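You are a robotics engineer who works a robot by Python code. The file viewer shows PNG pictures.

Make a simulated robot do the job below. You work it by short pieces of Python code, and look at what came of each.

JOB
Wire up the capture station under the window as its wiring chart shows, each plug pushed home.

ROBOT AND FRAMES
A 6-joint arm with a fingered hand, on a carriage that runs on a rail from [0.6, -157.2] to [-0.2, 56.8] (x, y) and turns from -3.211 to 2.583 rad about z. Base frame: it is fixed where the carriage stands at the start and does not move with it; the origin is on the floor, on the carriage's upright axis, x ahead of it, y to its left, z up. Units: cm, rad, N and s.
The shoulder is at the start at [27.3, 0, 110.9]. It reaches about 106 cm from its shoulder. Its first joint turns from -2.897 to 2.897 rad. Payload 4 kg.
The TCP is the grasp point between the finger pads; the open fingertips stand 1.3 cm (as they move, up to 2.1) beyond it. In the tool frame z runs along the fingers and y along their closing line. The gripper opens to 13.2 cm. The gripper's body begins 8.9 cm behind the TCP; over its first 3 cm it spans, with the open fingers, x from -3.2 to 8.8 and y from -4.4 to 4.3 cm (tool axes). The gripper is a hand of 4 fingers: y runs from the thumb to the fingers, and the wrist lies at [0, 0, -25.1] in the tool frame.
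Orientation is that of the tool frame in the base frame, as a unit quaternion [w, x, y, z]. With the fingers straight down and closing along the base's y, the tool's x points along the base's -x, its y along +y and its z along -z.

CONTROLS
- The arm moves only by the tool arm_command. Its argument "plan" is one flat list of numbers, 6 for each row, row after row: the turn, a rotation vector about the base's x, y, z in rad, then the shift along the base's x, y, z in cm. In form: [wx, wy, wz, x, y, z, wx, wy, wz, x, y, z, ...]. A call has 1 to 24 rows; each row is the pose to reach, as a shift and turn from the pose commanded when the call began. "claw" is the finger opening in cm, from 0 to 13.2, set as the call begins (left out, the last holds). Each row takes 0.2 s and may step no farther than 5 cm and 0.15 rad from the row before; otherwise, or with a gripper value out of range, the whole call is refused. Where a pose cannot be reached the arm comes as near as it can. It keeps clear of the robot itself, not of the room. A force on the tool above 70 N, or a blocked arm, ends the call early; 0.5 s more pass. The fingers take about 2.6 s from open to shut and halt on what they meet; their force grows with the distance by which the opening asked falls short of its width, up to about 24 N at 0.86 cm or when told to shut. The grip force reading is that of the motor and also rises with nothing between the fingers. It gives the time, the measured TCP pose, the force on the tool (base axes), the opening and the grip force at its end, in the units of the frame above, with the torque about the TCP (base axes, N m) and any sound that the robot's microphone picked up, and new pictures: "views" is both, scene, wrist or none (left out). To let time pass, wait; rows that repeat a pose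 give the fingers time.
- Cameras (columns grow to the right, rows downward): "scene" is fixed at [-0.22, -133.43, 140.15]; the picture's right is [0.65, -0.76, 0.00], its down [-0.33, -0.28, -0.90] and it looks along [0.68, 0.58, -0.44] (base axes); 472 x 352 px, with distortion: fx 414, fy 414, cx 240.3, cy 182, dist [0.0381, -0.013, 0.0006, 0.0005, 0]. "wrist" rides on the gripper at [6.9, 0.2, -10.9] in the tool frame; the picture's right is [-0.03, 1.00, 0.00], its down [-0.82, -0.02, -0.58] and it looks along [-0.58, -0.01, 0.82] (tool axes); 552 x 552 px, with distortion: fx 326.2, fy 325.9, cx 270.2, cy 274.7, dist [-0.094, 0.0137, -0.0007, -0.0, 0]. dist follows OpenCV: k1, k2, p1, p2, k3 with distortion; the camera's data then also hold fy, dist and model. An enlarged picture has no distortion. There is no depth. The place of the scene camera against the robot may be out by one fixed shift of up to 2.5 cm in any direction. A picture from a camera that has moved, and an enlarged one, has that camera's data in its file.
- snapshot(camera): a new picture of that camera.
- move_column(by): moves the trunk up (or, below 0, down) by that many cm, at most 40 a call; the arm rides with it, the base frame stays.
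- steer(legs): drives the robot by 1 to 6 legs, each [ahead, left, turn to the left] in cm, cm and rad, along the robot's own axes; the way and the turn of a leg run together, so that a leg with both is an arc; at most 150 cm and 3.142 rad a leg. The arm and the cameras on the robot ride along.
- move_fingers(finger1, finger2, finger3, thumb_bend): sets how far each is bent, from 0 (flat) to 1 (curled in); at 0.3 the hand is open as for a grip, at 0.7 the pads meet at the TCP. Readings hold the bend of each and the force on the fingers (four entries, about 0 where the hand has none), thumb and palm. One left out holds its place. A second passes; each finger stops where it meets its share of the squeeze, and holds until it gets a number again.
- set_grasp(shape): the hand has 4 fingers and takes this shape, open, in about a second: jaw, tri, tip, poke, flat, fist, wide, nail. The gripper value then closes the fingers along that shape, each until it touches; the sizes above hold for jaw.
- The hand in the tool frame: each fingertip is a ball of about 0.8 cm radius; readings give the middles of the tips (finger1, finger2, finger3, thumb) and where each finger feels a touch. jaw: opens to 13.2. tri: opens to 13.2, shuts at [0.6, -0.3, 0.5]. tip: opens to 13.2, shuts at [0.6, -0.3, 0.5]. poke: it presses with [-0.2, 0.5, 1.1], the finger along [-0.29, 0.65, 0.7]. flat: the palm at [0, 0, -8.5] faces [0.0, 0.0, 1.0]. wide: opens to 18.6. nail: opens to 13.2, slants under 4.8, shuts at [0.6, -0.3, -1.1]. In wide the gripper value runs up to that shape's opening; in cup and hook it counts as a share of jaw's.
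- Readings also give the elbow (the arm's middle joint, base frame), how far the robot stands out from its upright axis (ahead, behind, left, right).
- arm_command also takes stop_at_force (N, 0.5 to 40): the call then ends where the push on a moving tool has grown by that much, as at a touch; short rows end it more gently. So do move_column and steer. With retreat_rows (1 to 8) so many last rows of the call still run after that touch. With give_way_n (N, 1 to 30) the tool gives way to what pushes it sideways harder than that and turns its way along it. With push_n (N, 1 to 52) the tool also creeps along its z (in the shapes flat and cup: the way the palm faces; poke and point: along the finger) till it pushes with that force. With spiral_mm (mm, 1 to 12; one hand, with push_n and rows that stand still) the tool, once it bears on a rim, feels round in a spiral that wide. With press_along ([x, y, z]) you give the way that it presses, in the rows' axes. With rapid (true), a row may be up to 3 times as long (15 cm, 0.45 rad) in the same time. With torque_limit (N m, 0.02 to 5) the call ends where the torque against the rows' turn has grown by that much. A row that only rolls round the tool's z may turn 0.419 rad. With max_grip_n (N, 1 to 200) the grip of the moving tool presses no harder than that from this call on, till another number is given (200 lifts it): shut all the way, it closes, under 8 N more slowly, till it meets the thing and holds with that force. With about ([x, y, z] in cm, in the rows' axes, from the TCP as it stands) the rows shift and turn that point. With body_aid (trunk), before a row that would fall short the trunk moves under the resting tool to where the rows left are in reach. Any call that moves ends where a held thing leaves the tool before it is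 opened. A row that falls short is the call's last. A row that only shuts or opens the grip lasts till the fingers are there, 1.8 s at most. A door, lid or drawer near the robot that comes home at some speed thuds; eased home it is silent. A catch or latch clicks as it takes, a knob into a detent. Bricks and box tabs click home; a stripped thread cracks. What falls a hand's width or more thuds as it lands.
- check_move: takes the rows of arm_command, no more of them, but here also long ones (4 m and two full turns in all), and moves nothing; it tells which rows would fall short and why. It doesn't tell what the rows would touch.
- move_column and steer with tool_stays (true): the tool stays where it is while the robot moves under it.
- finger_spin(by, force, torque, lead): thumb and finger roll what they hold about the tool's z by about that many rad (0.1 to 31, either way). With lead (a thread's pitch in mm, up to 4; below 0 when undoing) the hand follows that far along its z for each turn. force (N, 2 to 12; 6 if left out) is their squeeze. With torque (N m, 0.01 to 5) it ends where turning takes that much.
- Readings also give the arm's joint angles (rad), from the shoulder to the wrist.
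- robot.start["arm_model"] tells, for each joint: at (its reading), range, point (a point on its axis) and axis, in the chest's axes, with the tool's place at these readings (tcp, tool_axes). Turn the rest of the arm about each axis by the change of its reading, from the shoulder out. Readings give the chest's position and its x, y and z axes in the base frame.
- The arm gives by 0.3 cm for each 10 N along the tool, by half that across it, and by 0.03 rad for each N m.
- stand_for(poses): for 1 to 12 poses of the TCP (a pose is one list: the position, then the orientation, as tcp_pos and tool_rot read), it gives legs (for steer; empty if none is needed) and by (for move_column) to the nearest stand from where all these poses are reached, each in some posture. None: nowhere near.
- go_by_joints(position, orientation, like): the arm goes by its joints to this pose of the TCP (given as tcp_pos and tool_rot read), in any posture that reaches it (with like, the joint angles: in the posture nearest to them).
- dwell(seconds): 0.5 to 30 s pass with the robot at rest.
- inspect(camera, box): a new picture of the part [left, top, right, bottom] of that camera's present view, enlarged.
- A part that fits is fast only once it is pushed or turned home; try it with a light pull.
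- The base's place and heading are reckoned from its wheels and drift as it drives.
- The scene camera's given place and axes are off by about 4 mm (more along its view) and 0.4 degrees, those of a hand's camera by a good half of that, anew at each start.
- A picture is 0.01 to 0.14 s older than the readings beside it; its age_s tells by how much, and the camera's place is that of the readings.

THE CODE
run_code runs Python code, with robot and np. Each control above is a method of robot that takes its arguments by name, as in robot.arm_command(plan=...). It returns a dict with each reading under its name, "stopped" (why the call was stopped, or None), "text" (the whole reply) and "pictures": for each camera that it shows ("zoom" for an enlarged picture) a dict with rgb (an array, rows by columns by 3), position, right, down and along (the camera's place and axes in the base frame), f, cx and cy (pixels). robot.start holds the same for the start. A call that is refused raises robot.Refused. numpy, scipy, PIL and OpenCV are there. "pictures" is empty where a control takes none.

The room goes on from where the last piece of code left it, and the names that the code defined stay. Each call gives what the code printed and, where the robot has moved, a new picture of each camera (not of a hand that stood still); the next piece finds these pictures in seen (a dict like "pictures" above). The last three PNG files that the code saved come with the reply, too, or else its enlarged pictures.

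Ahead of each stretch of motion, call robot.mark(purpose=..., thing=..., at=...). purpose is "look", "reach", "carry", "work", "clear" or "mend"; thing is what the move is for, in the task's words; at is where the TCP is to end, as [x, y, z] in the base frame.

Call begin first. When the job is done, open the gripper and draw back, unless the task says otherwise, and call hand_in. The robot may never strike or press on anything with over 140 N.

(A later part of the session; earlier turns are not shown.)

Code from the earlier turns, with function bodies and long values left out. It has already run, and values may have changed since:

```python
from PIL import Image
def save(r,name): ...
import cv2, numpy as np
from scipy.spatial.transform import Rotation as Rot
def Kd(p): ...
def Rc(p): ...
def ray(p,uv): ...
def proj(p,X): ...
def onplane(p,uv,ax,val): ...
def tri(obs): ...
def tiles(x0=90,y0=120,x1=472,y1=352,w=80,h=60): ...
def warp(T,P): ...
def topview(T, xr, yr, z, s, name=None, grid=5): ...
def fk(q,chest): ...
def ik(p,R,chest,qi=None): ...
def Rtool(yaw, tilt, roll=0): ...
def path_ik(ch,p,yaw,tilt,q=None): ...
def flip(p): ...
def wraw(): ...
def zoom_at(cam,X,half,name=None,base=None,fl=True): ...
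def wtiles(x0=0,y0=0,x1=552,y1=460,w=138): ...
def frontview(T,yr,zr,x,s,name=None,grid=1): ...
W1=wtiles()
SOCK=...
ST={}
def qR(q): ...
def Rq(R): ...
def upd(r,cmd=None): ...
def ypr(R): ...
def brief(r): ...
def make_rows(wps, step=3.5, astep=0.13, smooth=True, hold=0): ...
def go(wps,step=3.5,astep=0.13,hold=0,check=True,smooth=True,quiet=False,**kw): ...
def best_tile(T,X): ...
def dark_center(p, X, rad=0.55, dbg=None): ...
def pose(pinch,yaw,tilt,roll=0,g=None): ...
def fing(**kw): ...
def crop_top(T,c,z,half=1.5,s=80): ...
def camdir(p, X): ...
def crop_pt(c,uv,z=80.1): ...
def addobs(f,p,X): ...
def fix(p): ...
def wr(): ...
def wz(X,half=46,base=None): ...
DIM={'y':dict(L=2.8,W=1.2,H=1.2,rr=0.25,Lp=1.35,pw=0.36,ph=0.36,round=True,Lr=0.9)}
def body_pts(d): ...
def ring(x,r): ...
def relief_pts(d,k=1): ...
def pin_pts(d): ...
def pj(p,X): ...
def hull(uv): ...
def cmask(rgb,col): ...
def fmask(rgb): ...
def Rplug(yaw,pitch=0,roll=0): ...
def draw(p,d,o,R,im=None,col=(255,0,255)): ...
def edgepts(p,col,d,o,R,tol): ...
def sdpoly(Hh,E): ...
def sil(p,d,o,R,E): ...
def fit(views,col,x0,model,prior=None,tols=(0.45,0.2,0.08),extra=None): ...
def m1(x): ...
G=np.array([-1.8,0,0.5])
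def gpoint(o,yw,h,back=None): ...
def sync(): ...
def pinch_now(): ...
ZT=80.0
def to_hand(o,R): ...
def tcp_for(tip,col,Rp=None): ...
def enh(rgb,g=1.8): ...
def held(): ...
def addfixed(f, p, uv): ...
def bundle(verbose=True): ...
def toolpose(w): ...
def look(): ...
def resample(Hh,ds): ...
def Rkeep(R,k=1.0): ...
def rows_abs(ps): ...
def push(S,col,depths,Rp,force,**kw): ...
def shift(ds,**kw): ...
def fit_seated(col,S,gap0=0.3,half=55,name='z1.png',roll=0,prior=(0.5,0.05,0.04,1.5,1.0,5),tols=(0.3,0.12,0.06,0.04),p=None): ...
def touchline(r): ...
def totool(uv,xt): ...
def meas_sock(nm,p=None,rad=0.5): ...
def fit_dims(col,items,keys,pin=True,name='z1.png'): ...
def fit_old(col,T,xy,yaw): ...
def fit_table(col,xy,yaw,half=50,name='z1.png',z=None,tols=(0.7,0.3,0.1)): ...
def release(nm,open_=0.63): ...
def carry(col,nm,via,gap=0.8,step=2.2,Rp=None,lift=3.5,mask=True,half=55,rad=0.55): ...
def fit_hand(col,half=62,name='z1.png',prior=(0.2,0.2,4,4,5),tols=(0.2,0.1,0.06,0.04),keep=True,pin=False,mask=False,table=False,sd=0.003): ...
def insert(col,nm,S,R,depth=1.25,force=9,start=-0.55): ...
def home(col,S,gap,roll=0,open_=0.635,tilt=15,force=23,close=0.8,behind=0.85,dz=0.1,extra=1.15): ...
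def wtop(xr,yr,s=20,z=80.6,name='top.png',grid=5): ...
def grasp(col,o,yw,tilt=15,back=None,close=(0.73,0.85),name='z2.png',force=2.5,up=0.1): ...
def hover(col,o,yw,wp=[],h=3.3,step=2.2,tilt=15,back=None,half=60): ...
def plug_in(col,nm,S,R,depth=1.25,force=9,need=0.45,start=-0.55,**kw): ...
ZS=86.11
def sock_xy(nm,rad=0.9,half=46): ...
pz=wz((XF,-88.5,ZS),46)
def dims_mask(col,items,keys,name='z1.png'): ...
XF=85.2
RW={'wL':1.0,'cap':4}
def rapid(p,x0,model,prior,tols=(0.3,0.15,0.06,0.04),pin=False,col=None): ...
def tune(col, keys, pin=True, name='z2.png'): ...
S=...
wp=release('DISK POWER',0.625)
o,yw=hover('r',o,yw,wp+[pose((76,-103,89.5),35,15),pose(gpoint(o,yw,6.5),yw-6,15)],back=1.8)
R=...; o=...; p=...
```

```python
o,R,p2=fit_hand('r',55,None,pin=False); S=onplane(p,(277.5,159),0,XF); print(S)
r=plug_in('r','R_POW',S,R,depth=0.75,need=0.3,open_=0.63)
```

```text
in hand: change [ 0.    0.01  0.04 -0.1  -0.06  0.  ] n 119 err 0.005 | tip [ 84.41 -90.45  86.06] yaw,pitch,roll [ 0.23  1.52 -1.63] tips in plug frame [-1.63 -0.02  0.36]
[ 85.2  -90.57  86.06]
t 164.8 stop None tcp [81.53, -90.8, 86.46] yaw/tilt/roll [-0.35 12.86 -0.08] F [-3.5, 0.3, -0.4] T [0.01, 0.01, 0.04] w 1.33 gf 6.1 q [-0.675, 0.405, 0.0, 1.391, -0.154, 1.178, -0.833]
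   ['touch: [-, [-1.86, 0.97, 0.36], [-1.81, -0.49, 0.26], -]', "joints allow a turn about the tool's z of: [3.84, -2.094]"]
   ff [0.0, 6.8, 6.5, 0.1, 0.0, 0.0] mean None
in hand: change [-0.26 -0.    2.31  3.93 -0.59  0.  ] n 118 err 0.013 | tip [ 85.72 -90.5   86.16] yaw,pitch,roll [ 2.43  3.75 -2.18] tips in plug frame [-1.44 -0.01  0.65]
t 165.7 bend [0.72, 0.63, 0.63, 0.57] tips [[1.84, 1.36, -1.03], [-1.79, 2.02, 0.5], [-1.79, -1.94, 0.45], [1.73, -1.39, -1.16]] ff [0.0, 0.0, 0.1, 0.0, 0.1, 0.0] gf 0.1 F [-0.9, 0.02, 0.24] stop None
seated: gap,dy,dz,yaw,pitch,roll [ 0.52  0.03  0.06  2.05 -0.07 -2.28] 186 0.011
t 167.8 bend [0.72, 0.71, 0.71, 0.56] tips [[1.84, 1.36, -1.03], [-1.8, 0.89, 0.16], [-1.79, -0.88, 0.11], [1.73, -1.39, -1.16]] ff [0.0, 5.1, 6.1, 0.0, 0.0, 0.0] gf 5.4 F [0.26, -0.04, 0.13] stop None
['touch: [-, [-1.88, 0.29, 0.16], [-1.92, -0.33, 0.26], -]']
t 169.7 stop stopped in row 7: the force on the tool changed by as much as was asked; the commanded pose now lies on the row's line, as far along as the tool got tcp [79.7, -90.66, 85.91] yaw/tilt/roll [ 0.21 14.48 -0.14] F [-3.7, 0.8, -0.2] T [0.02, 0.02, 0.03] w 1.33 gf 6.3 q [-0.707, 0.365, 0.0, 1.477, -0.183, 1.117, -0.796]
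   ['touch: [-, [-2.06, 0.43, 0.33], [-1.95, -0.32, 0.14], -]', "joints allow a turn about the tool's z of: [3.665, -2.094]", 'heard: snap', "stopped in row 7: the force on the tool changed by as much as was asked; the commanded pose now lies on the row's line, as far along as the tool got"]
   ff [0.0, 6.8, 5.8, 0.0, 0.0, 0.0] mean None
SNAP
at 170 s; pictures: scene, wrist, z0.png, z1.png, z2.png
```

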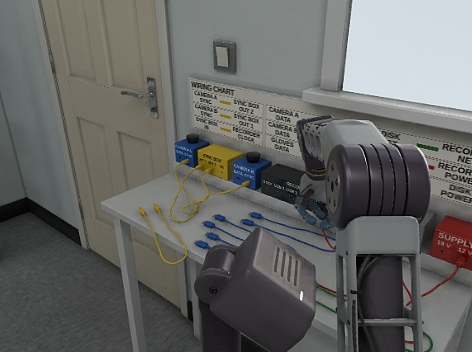

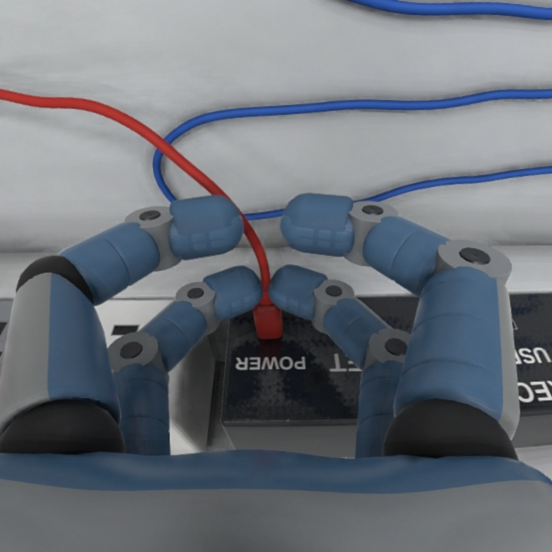

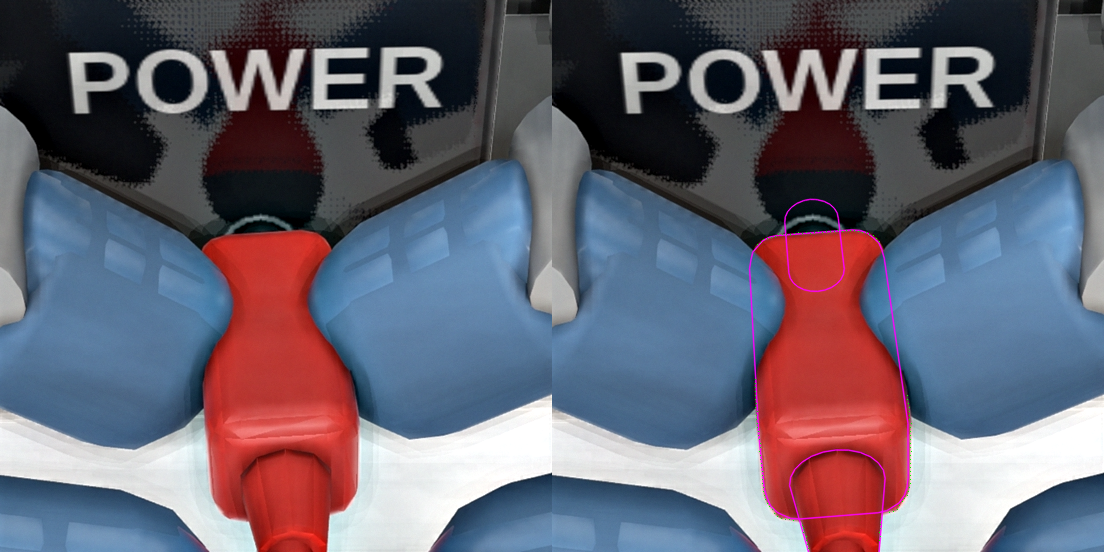

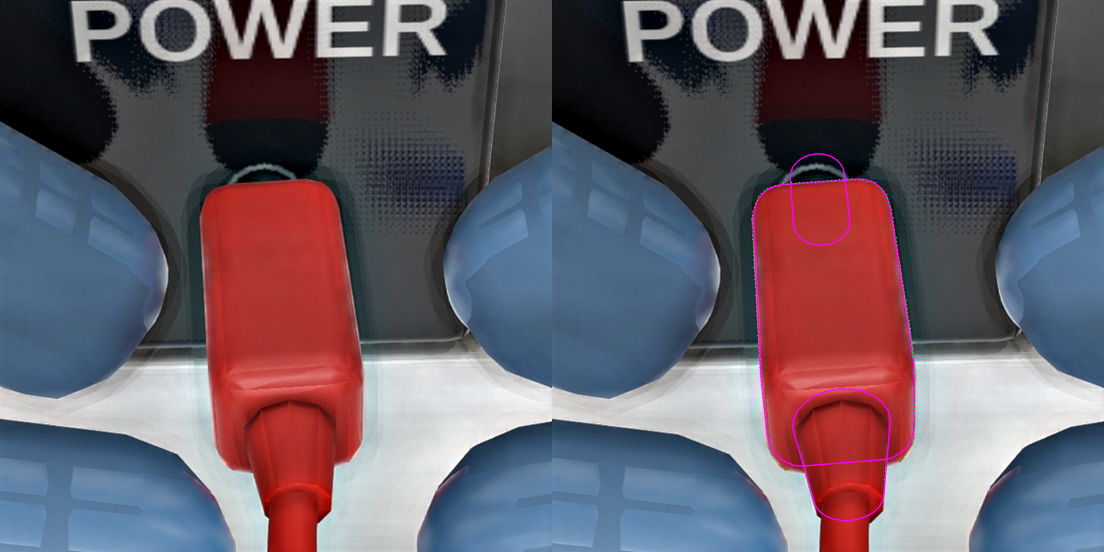

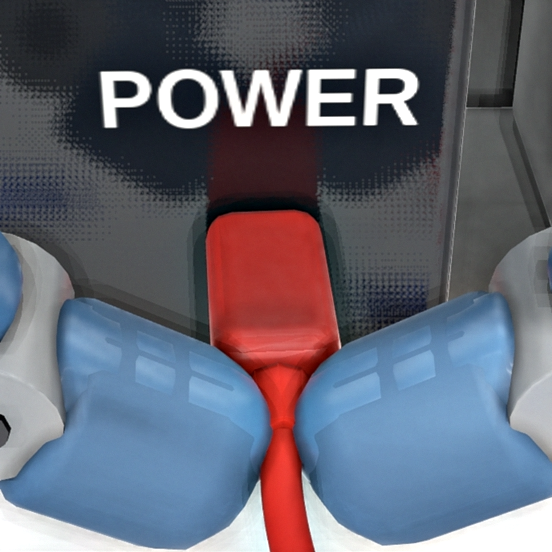

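```python
o=np.array([67.4,-91.8,80.65]); yw=87
wp=release('RECORDER POWER',0.635)
robot.mark(purpose='reach',thing='other plug of the second red cable',at=[float(v) for v in pose(gpoint(o,yw,1.0),yw,15)[0]])
r=go(wp+[pose((73,-92,90),42,15),pose(gpoint(o,yw,8.5),yw-5,15),pose(gpoint(o,yw,6)+[0,0.5,0],yw,15)],step=2.2,hold=1)
look(); W6=wtop((58,80),(-106,-86),40,z=80.3,grid=1)
```

```text
t 170.9 bend [0.72, 0.63, 0.63, 0.57] tips [[1.84, 1.36, -1.03], [-1.78, 1.89, 0.43], [-1.76, -1.99, 0.34], [1.73, -1.39, -1.16]] ff [0.0, 0.0, 0.0, 0.1, 0.0, 0.1] gf 0.1 F [-0.74, 0.02, -0.14] stop None
t 174.5 stop None tcp [67.27, -94.54, 85.94] yaw/tilt/roll [87.05 15.12 -0.1 ] F [0.1, -0.2, -0.5] T [-0.03, -0.01, -0.01] w 1.32 gf 0.1 q [-0.623, 0.091, 0.0, 1.85, 0.234, 1.042, -2.56]
   ["joints allow a turn about the tool's z of: [5.585, -0.349]"]
at 175 s; pictures: scene, wrist, top.png
```

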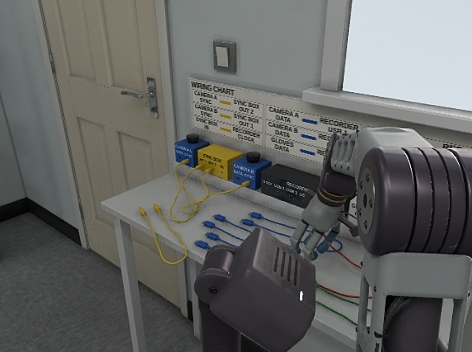

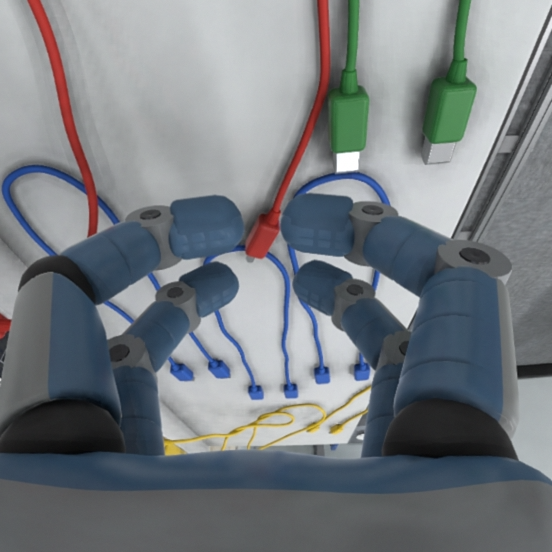

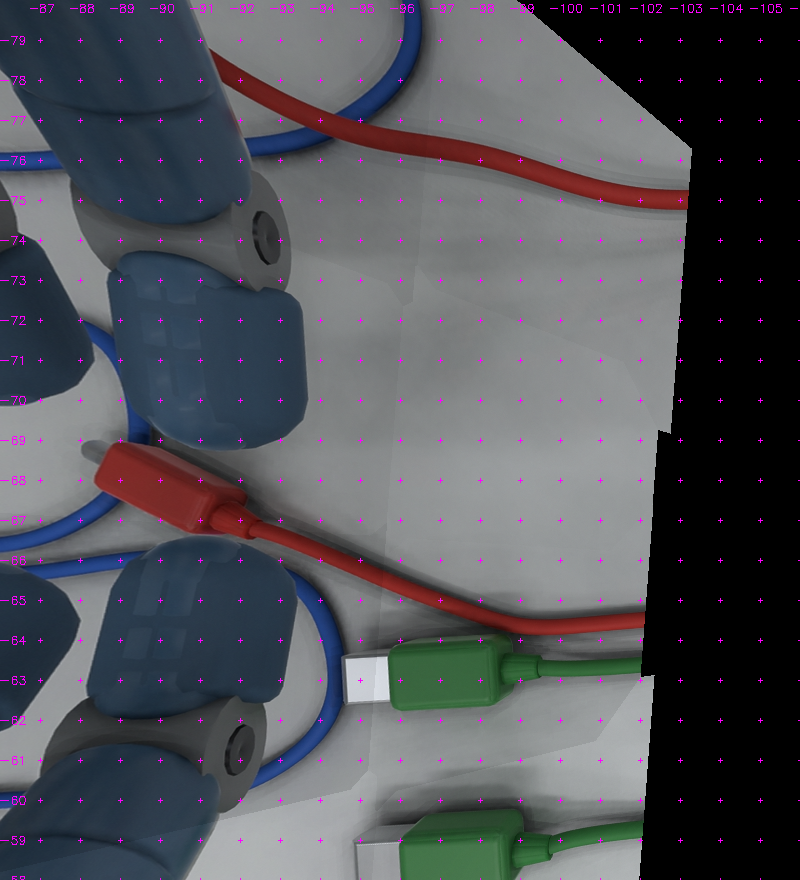

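```python
def fit_free(col,xy,yaw,roll0=0,half=46,name='z1.png',pz=0.1,pp=6):
    d=DIM[col]; look(); o=np.r_[xy,ZT+d['H']/2]; p=wz(o+Rplug(yaw)@[-1.2,0,0],half,ST['w'])
    def m(x):
        R=Rplug(x[2],x[3],x[4]); a=np.radians(x[4]); hh=(d['H']/2-d['rr'])*abs(np.cos(a))+(d['W']/2-d['rr'])*abs(np.sin(a))+d['rr']
        return d,np.r_[x[:2],ZT+hh+x[5]+max(0,d['L']*np.sin(np.radians(x[3])))],R
    x,n,e=fit([p],col,[xy[0],xy[1],yaw,0,roll0,0],m,prior=[2,2,20,pp,30,pz],tols=(0.7,0.3,0.1))
    x,E,e=rapid(p,x,m,[1,1,10,pp,20,pz],tols=(0.08,0.05,0.04),pin=d['round'])
    _,o,R=m(x); Image.fromarray(np.hstack([enh(p['rgb'],1.3),draw(p,d,o,R,enh(p['rgb'],1.3))])).save(name)
    print('front',o,'yaw,pitch,roll,dz',x[2:],len(E),round(e,3)); return o,x[2],R
o,yw,Rf=fit_free('r',(68.2,-89.6),65,0)
```

```text
front [ 68.35 -89.49  80.72] yaw,pitch,roll,dz [62.86  1.5  -0.33  0.  ] 198 0.007
at 175 s; pictures: z1.png
```

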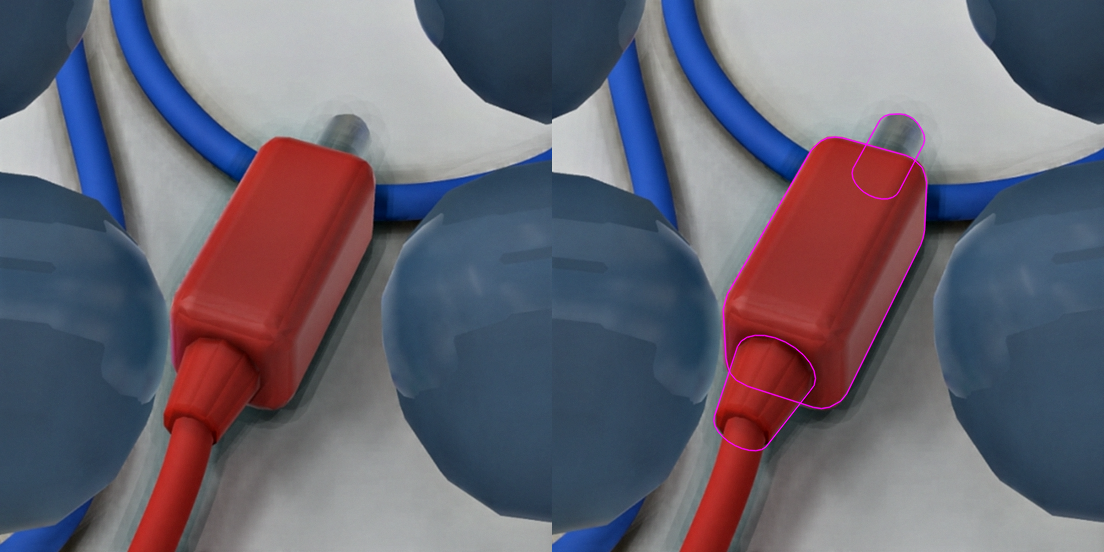

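```python
o[2]=80.65; n_=Rplug(yw)[:,1]
r=go([pose(gpoint(o,yw,2.6,1.6),yw,15)],step=1.5,astep=0.1,hold=1,quiet=True); look()
g=gpoint(o,yw,1.5,1.6)
r=go([pose(g,yw,15),pose(g-1.0*n_,yw,15),pose(g-1.9*n_+[0,0,-0.25],yw,15),pose(g-1.6*n_+[0,0,-0.25],yw,15)],step=0.4,smooth=False,stop_at_force=4,hold=1)
o,yw=fit_table('r',(o-1.3*n_)[:2],yw,70,'z1.png'); print(ST['p']+ST['R']@G, gpoint(o,yw,1,1.7))
```

```text
t 178.3 stop None tcp [68.28, -93.25, 81.24] yaw/tilt/roll [62.99 14.85 -0.2 ] F [-1.0, 0.2, 0.6] T [-0.03, -0.03, -0.03] w 1.32 gf 0.0 q [-0.684, 0.127, 0.0, 1.936, 0.133, 0.843, -2.051]
   ["joints allow a turn about the tool's z of: [5.061, -0.873]"]
plug front [ 69.68 -90.  ] z 80.64 yaw 56.5 [264] 0.033
[ 69.13 -91.6   81.17] [ 68.74 -91.42  81.  ]
at 178 s; pictures: scene, wrist, z1.png
```

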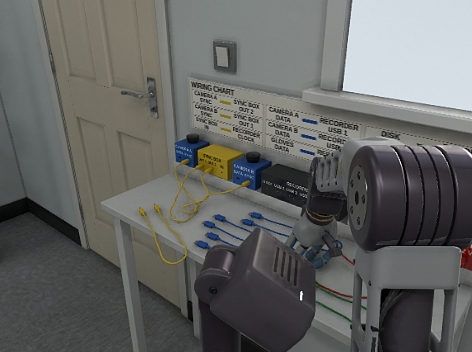

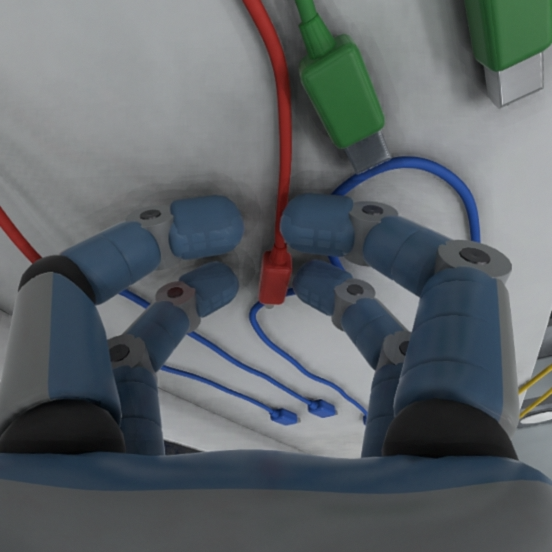

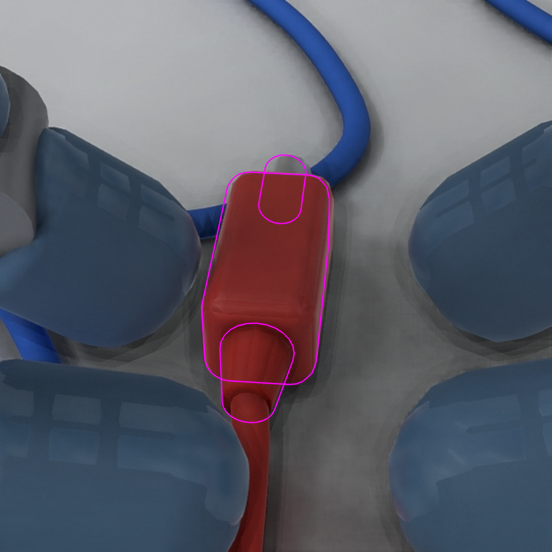

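```python
o,R,p=grasp('r',o-0.12*Rplug(yw)[:,1],yw+1.5,back=1.7)
```

```text
down: stop True F [-0.6, -0.1, 2.1] ff [0.0, 0.7, 1.5, 0.1, 0.1, 0.0] ['touch: [-, [-1.41, 1.99, 1.57], [-1.43, -1.86, 1.54], -]'] q [-0.7, 0.117, 0.0, 1.955, 0.115, 0.813, -1.944]
pinch [ 68.86 -91.55  81.08] want [ 68.88 -91.51  81.  ]
t 180.4 bend [0.72, 0.68, 0.67, 0.99] tips [[1.84, 1.36, -1.03], [-1.8, 1.13, 0.5], [-1.88, -1.22, 0.44], [1.73, -1.39, -1.16]] ff [0.0, 4.8, 4.5, 0.0, 0.1, 0.0] gf 5.0 F [-0.03, -0.1, 0.57] stop None
t 181.3 bend [0.72, 0.68, 0.67, 0.99] tips [[1.84, 1.36, -1.03], [-1.8, 1.13, 0.5], [-1.8, -1.29, 0.38], [1.73, -1.39, -1.16]] ff [0.0, 7.2, 7.3, 0.0, 0.0, 0.0] gf 7.6 F [-0.17, 0.02, 0.57] stop None
['touch: [-, [-1.8, 0.47, 0.5], [-1.91, -0.73, 0.49], -]']
in hand: change [-0.08 -0.09 -2.53  0.24 -0.14  0.02] n 138 err 0.008 | tip [ 70.37 -89.52  80.71] yaw,pitch,roll [55.43  0.24 -0.14] tips in plug frame [-1.71  0.02  0.35]
at 181 s; pictures: scene, wrist, z2.png
```

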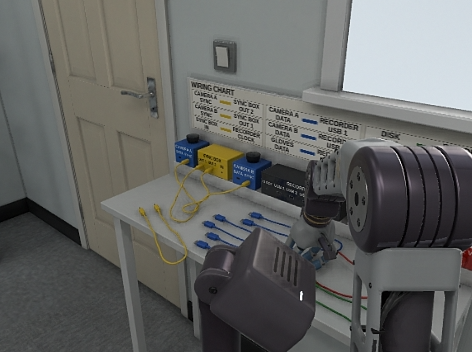

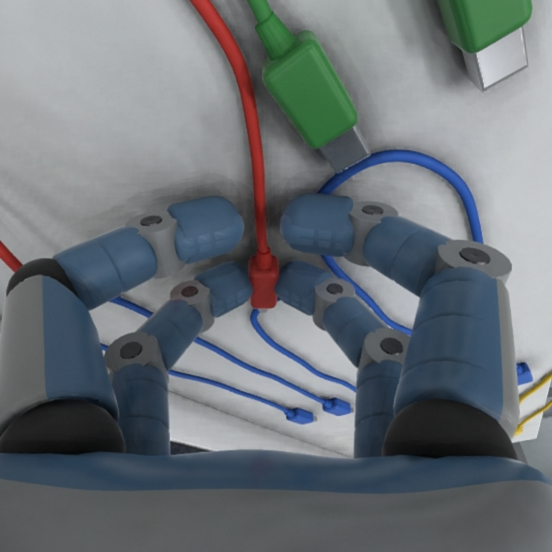

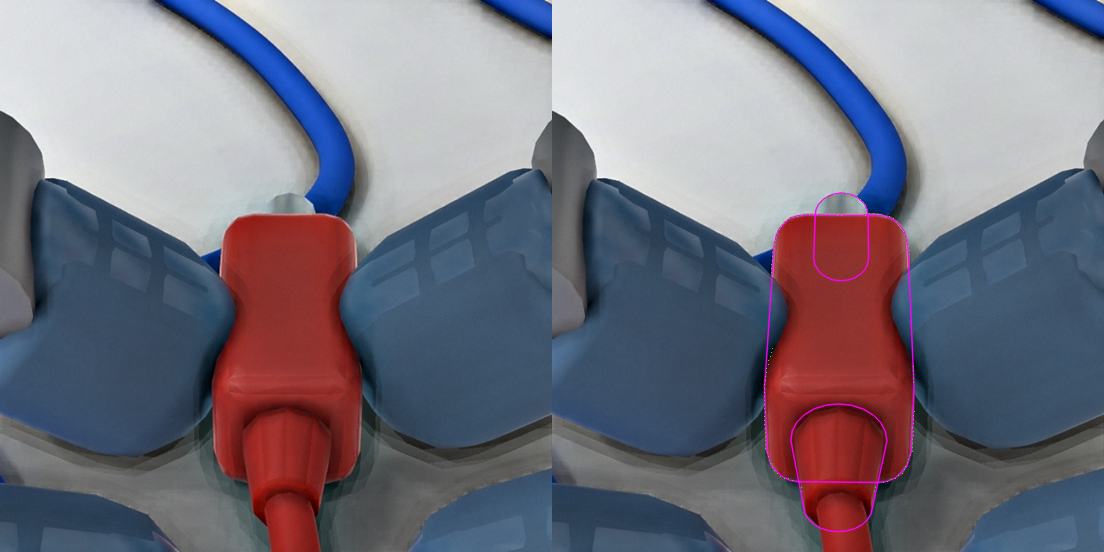

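```python
RW.update(wL=1.0,cap=4)
o,R,p=carry('r','19V',[pose((73.5,-96,91),38,15),pose((77,-108,92),12,15),pose((78,-116,89),2,15)],step=2.6)
S=meas_sock('19V',p,0.7)
```

```text
t 184.8 stop None tcp [80.06, -117.12, 86.41] yaw/tilt/roll [ 2.51 15.17 -0.22] F [0.1, 0.3, 0.4] T [-0.01, -0.01, 0.02] w 1.33 gf 7.2 q [-0.223, 0.072, 0.0, 1.862, -0.063, 0.951, -1.353]
   ['touch: [-, [-1.74, 0.54, 0.49], [-1.93, -0.8, 0.55], -]', "joints allow a turn about the tool's z of: [4.363, -1.571]"]
[0.1, 7.4, 7.2, 0.0, 0.1, 0.0]
in hand: change [ 0.02  0.   -0.39  0.54 -0.22  0.  ] n 143 err 0.007 | tip [  84.51 -117.15   86.17] yaw,pitch,roll [-0.58  0.37 -0.63] tips in plug frame [-1.72  0.02  0.34]
socket 19V [  85.2  -117.08   86.24] size [0.64 0.65]
at 185 s; pictures: scene, wrist, z1.png
```

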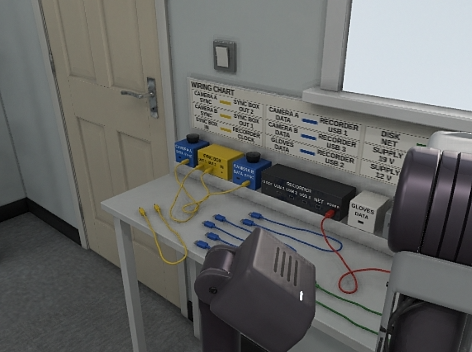

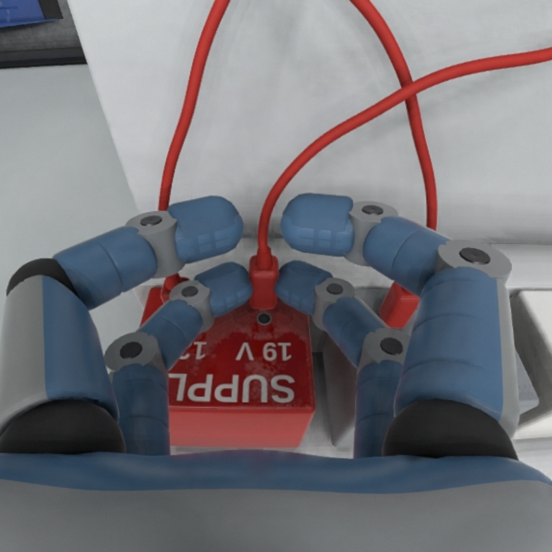

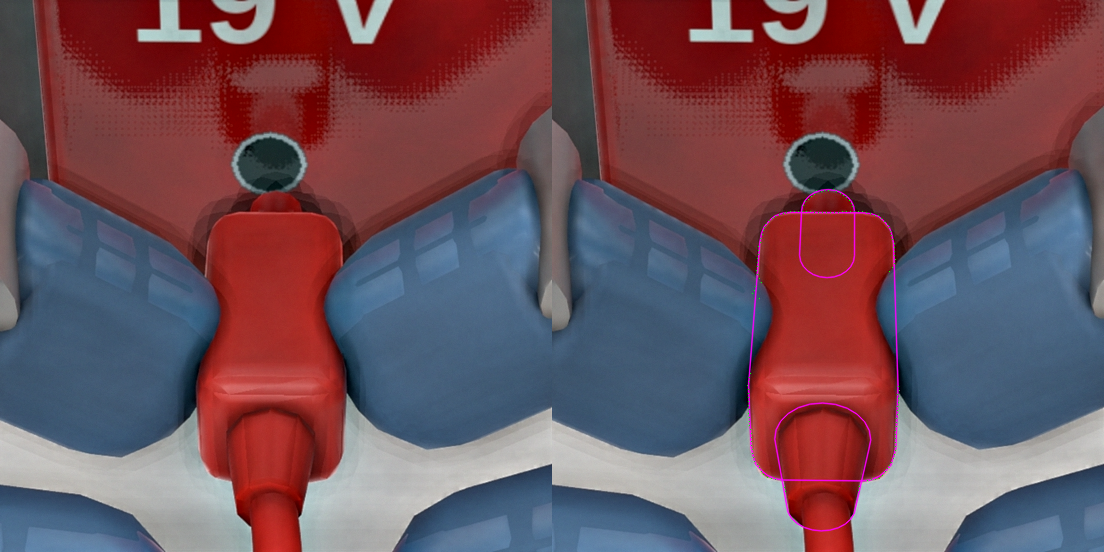

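```python
r=plug_in('r','19V',S,R,depth=0.75,need=0.3,open_=0.64,dz=0.2)
```

```text
t 186.6 stop None tcp [81.43, -116.93, 86.4] yaw/tilt/roll [ 3.03 14.84  0.18] F [-4.0, -0.3, -0.3] T [-0.02, 0.01, 0.01] w 1.33 gf 6.8 q [-0.213, 0.101, 0.0, 1.824, -0.049, 0.963, -1.377]
   ['touch: [-, [-1.83, 0.51, 0.39], [-1.88, -0.77, 0.36], -]', "joints allow a turn about the tool's z of: [4.363, -1.571]"]
   ff [0.0, 6.6, 6.5, 0.1, 0.0, 0.0] mean None
in hand: change [-0.17 -0.02 -0.19  5.11 -0.98  0.  ] n 123 err 0.011 | tip [  85.6  -117.14   86.19] yaw,pitch,roll [-0.3   5.16 -1.21] tips in plug frame [-1.63  0.07  0.53]
t 187.9 bend [0.72, 0.64, 0.64, 0.92] tips [[1.84, 1.36, -1.03], [-1.78, 1.82, 0.49], [-1.81, -1.76, 0.55], [1.73, -1.39, -1.16]] ff [0.0, 0.0, 0.0, 0.0, 0.0, 0.1] gf 0.2 F [-0.72, -0.08, -0.05] stop None
seated: gap,dy,dz,yaw,pitch,roll [ 0.75 -0.1   0.02 -0.17  1.06 -0.31] 181 0.008
t 189.6 bend [0.72, 0.71, 0.71, 0.56] tips [[1.84, 1.36, -1.03], [-1.78, 0.7, 0.12], [-1.89, -0.82, 0.19], [1.73, -1.39, -1.16]] ff [0.0, 4.8, 4.0, 0.1, 0.1, 0.1] gf 4.0 F [0.0, 0.37, 0.16] stop None
['touch: [-, [-2.01, 0.22, 0.42], [-1.92, -0.28, 0.4], -]']
t 191.7 stop stopped in row 8: the force on the tool changed by as much as was asked; the commanded pose now lies on the row's line, as far along as the tool got tcp [79.72, -116.95, 86.19] yaw/tilt/roll [-0.04 14.82 -0.34] F [-5.4, -0.3, 3.1] T [-0.04, -0.04, -0.02] w 1.33 gf 8.6 q [-0.234, 0.07, 0.0, 1.868, -0.08, 0.956, -1.288]
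   ['touch: [-, [-2.34, 0.33, 0.72], [-2.36, -0.4, 0.8], -]', "joints allow a turn about the tool's z of: [4.189, -1.571]", 'heard: snap', "stopped in row 8: the force on the tool changed by as much as was asked; the commanded pose now lies on the row's line, as far along as the tool got"]
   ff [0.1, 8.5, 9.0, 0.0, 0.1, 0.0] mean None
SNAP
at 192 s; pictures: scene, wrist, z0.png, z1.png, z2.png
```

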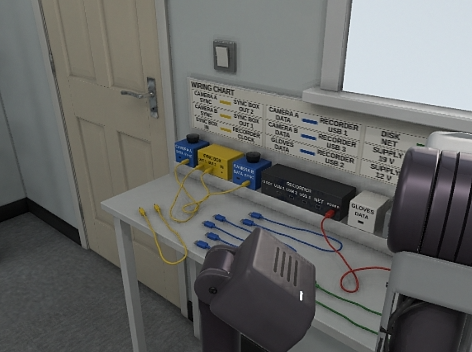

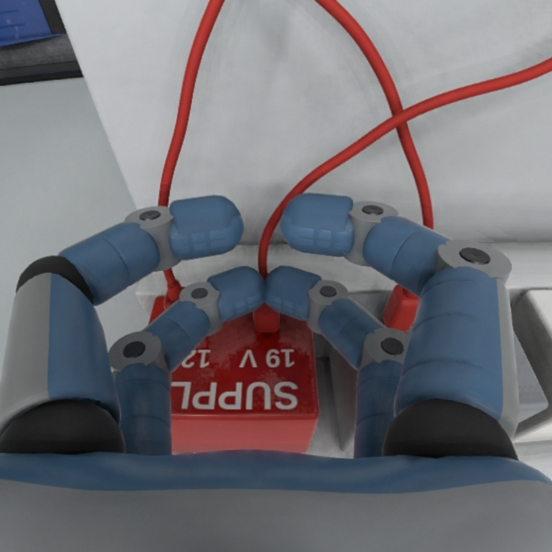

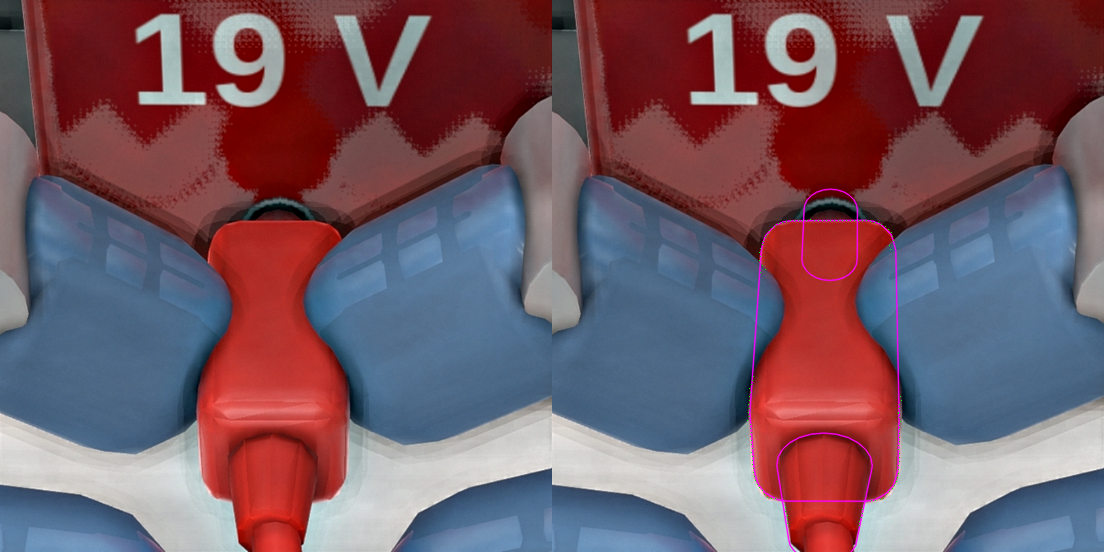

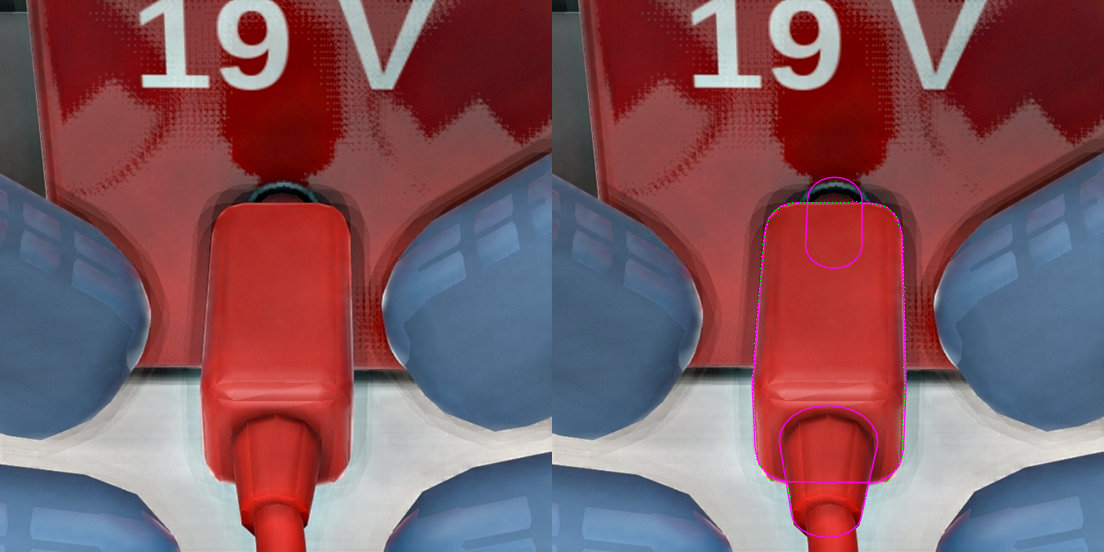

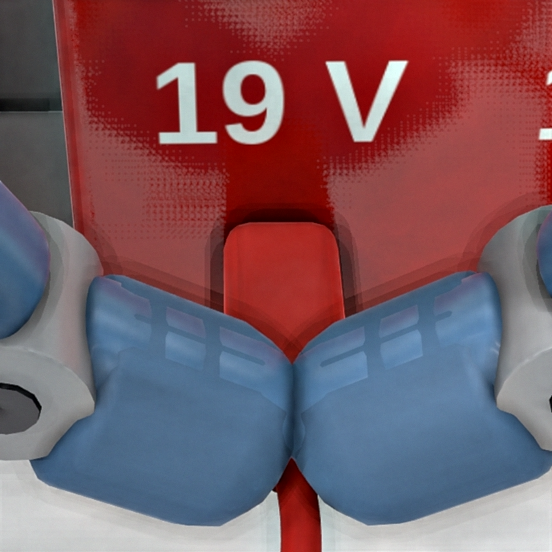

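```python
RW.update(wL=0.4,cap=8)
o=np.array([59.05,-96.5,80.7]); yw=93
wp=release('SUPPLY 19 V',0.63)
robot.mark(purpose='reach',thing='front plug of the green cable',at=[float(v) for v in pose(gpoint(o,yw,1.0),yw,15)[0]])
r=go(wp+[pose((71,-108,91),40,15),pose(gpoint(o,yw,8.5)+[1.5,0,0],yw-12,15),pose(gpoint(o,yw,4.5),yw,15)],step=2.4,hold=1)
o,yw=fit_table('g',o[:2],yw,60,'z1.png')
```

```text
t 192.9 bend [0.72, 0.63, 0.64, 0.57] tips [[1.84, 1.36, -1.03], [-1.84, 2.03, 0.58], [-1.84, -1.79, 0.42], [1.73, -1.39, -1.16]] ff [0.0, 0.0, 0.0, 0.0, 0.1, 0.0] gf 0.0 F [-1.33, 0.07, 0.62] stop None
t 196.3 stop None tcp [59.35, -99.63, 84.51] yaw/tilt/roll [93.16 15.36 -0.18] F [-0.1, -0.5, 0.3] T [-0.02, 0.03, -0.01] w 1.32 gf 0.1 q [-0.625, -0.105, 0.0, 2.107, 0.262, 1.005, -2.69]
   ["joints allow a turn about the tool's z of: [5.585, -0.175]"]
plug front [ 58.97 -96.27] z 80.7 yaw 93.6 [228] 0.011
at 196 s; pictures: scene, wrist, z1.png
```

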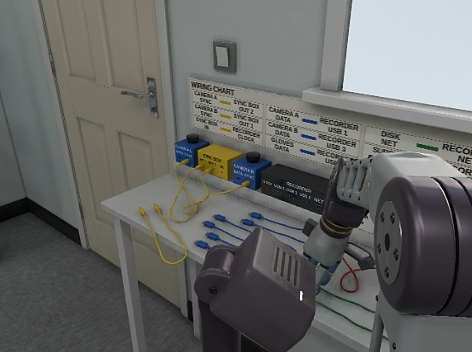

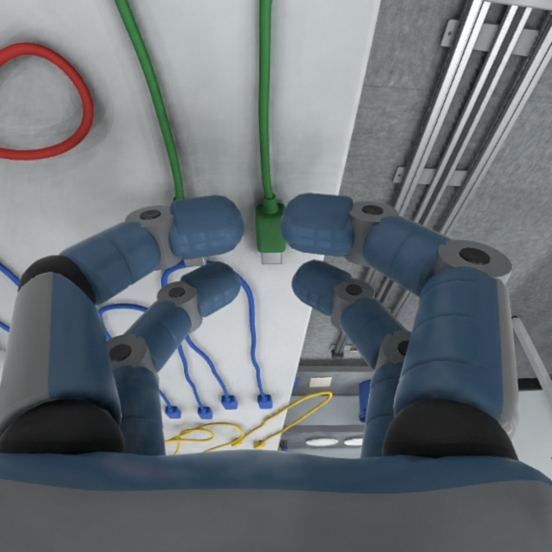

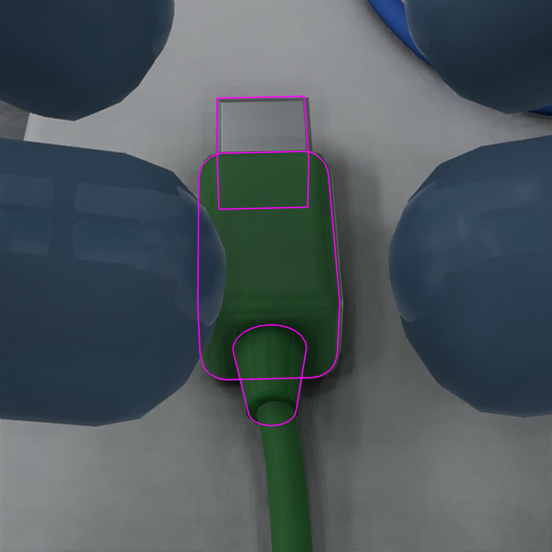

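```python
DIM['g'].update(W=1.58,pw=1.15)
r=fing(finger2=0.618,finger3=0.618)
o,yw=fit_table('g',o[:2],yw,60,None)
o,R,p=grasp('g',o,yw,back=1.6,close=(0.72,0.84))
tune('g',['L','W','Lp','pw'],name='z1.png')
o,R=held(); print(Rot.from_matrix(R).as_euler('ZYX',degrees=True))
```

```text
t 197.2 bend [0.72, 0.61, 0.61, 0.53] tips [[1.84, 1.36, -1.03], [-1.84, 2.25, 0.49], [-1.76, -2.35, 0.54], [1.73, -1.39, -1.16]] ff [0.0, 0.0, 0.0, 0.0, 0.0, 0.0] gf 0.1 F [0.2, 0.17, 0.03] stop None
plug front [ 58.95 -96.26] z 80.7 yaw 93.5 [228] 0.016
down: stop True F [0.5, -0.9, 1.6] ff [0.1, 1.0, 1.1, 0.1, 0.1, 0.1] ['touch: [-, [-1.46, 2.24, 1.53], [-1.37, -2.16, 1.45], -]'] q [-0.621, -0.077, 0.0, 2.175, 0.281, 0.923, -2.728]
pinch [ 58.92 -98.2   81.09] want [ 59.05 -97.86  81.  ]
t 200.6 bend [0.72, 0.66, 0.65, 0.52] tips [[1.84, 1.36, -1.03], [-1.77, 1.37, 0.65], [-1.84, -1.5, 0.55], [1.73, -1.39, -1.16]] ff [0.0, 1.9, 4.3, 0.0, 0.0, 0.0] gf 3.3 F [0.16, -0.01, 2.02] stop None
t 201.5 bend [0.72, 0.67, 0.66, 0.52] tips [[1.84, 1.36, -1.03], [-1.77, 1.13, 0.49], [-1.83, -1.46, 0.53], [1.73, -1.39, -1.16]] ff [0.0, 7.3, 8.7, 0.1, 0.0, 0.0] gf 8.0 F [0.26, 0.02, 1.83] stop None
['touch: [-, [-1.82, 0.72, 0.49], [-1.77, -0.99, 0.69], -]']
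in hand: change [-0.34 -0.09  0.12 -0.76  0.17  0.01] n 120 err 0.006 | tip [ 58.99 -95.46  80.68] yaw,pitch,roll [93.66 -0.76  0.17] tips in plug frame [-1.63 -0.05  0.28]
{'L': np.float64(2.532), 'W': np.float64(1.579), 'Lp': np.float64(1.082), 'pw': np.float64(1.157)} 0.005
[93.71 -0.    0.19]
at 202 s; pictures: scene, wrist, z2.png, z1.png
```

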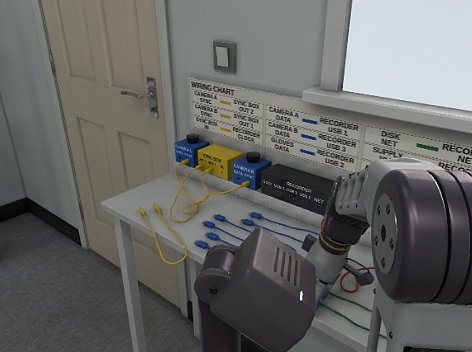

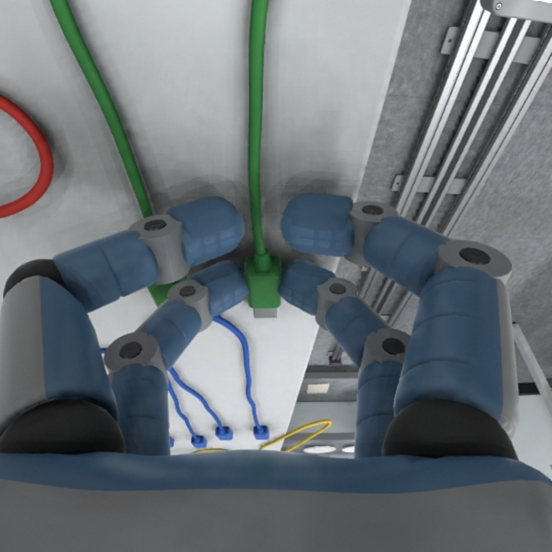

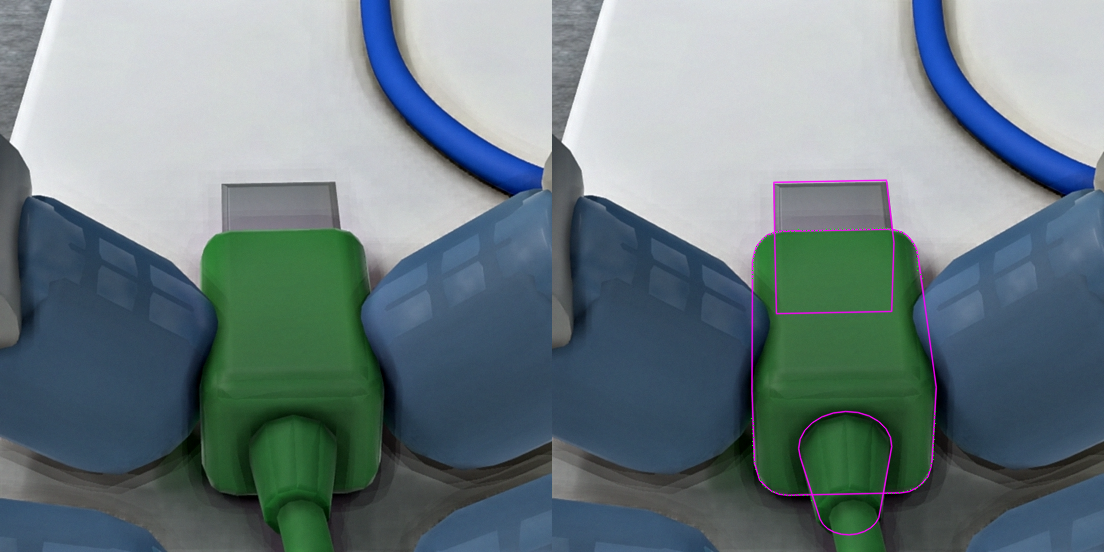

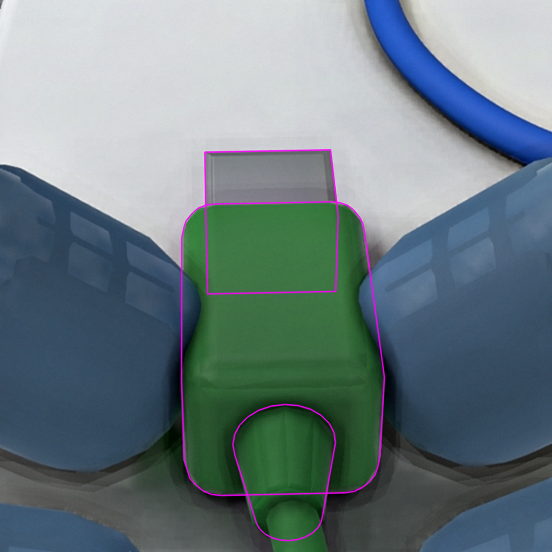

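```python
o,R,p=carry('g','R_NET',[pose((62,-96,88),70,15),pose((70,-89.5,89.5),30,15)],step=2.4)
o,R,p=fit_hand('g',55,pin=True)
```

```text
t 205.4 stop None tcp [79.79, -86.03, 86.37] yaw/tilt/roll [-0.39 15.29  0.52] F [0.3, 0.5, -0.2] T [0.01, -0.01, 0.03] w 1.3 gf 7.2 q [-0.764, 0.428, 0.0, 1.37, -0.199, 1.155, -0.726]
   ['touch: [-, [-1.82, 0.68, 0.55], [-1.85, -0.89, 0.53], -]', "joints allow a turn about the tool's z of: [3.665, -2.269]"]
[0.0, 7.4, 7.5, 0.1, 0.1, 0.0]
in hand: change [ 0.02  0.    0.23  0.56 -0.06 -0.  ] n 111 err 0.005 | tip [ 84.36 -86.35  86.11] yaw,pitch,roll [-0.12  0.8   0.27] tips in plug frame [-1.62 -0.05  0.27]
in hand: change [-0.    0.   -0.25  0.07 -0.04 -0.  ] n 162 err 0.005 | tip [ 84.18 -86.41  86.01] yaw,pitch,roll [-0.38  0.45 -0.13] tips in plug frame [-1.62 -0.05  0.27]
at 207 s; pictures: scene, wrist, z1.png
```

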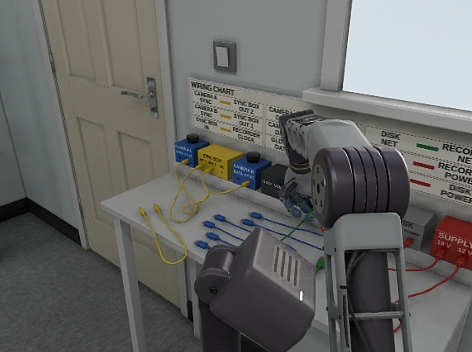

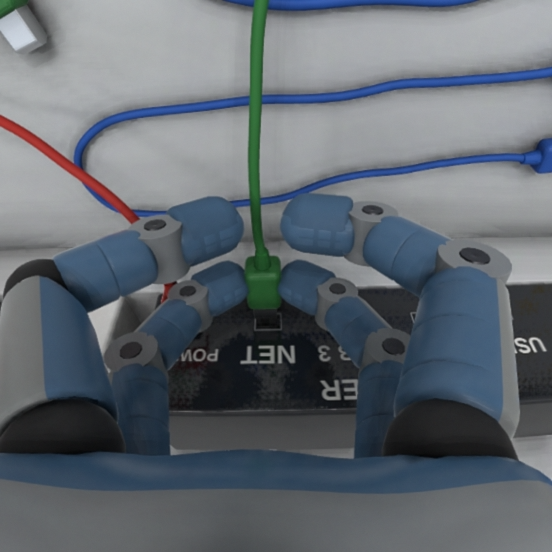

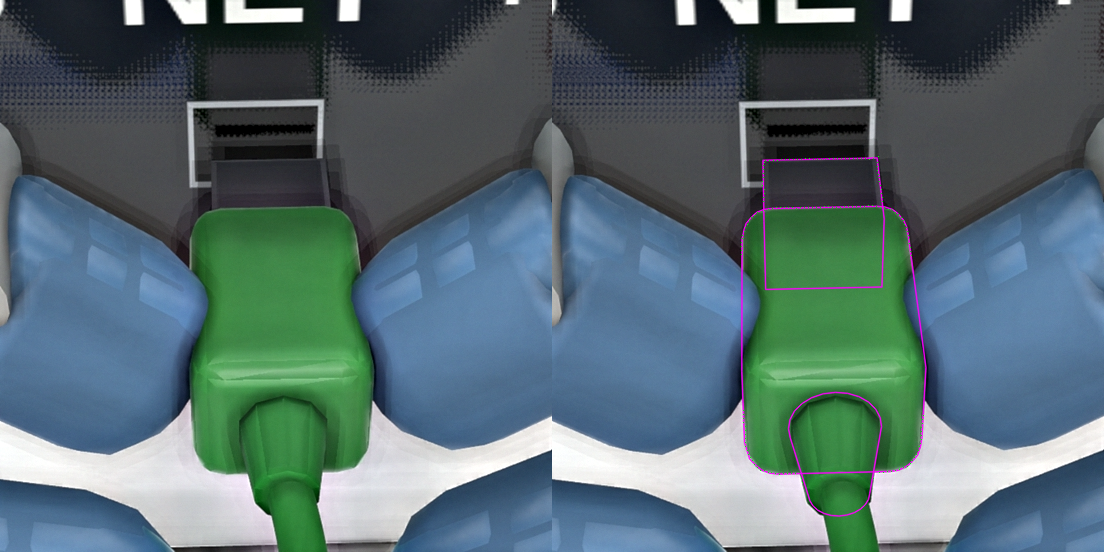

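```python
def rect_sock(p,nm,wide=1.0,dbg='z2.png',XFv=None):
    # bright frame on the device face, rectified
    X0=XF if XFv is None else XFv; y0=SOCK[nm]; s=150
    im=frontview([p],(y0-1.2,y0+1.2),(ZS-0.9,ZS+0.9),X0,s,grid=0)
    im2=cv2.resize(im,None,fx=2,fy=2,interpolation=cv2.INTER_CUBIC); im2=enh(im2,1.2)
    for k in np.arange(-12,13):
        u=int(round((1.2-k*0.1)*s*2)); cv2.line(im2,(u,0),(u,10 if k%5 else 20),(255,0,255),1)
    Image.fromarray(im2).save(dbg); return im
for uv in ((188,101),(324,99),(190,188)): print(onplane(p,uv,0,XF))
A,B,C=[onplane(p,uv,0,XF) for uv in ((188,101),(324,99),(190,188))]
print('w',A[1]-B[1],'h',A[2]-C[2],'centre',(B+C)/2,'roll',np.degrees((A[2]-B[2])/(A[1]-B[1])))
# earlier far view of the same frame
print([onplane(pz,uv,0,XF) for uv in ((179,187),(227,217),(225,267),(177,236))])
```

```text
[ 85.2  -85.6   86.51]
[ 85.2  -87.04  86.5 ]
[ 85.2  -85.59  85.42]
w 1.440274659250889 h 1.090077630356376 centre [ 85.2  -86.32  85.96] roll 0.3817678276780003
[array([ 85.2 , -85.63,  86.66]), array([ 85.2 , -87.03,  86.62]), array([ 85.2 , -87.05,  85.58]), array([ 85.2 , -85.62,  85.62])]
at 207 s; pictures: none, as the robot has not moved
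```

```python
S=np.array([85.1,-86.32,86.03])
o,R=insert('g','R_NET',S,R,depth=0.95,force=7.5,start=-0.6)
```

```text
t 209.2 stop stopped in row 8: the force on the tool changed by as much as was asked; the commanded pose now lies on the row's line, as far along as the tool got tcp [81.13, -86.01, 86.63] yaw/tilt/roll [ 0.24 14.82  0.08] F [3.7, 0.4, -1.4] T [0.05, 0.01, 0.04] w 1.32 gf 6.5 q [-0.747, 0.459, 0.0, 1.312, -0.19, 1.183, -0.761]
   ['touch: [-, [-1.69, 0.78, 0.46], [-1.72, -0.91, 0.53], -]', "joints allow a turn about the tool's z of: [3.665, -2.094]", "stopped in row 8: the force on the tool changed by as much as was asked; the commanded pose now lies on the row's line, as far along as the tool got"]
   ff [0.0, 6.4, 6.1, 0.0, 0.0, 0.0] mean None
in hand: change [-0.09 -0.02  1.06  7.22  0.7   0.  ] n 111 err 0.013 | tip [ 85.6  -86.22  86.7 ] yaw,pitch,roll [1.18 7.91 0.59] tips in plug frame [-1.55 -0.01  0.31]
at 209 s; pictures: scene, wrist, z1.png
```

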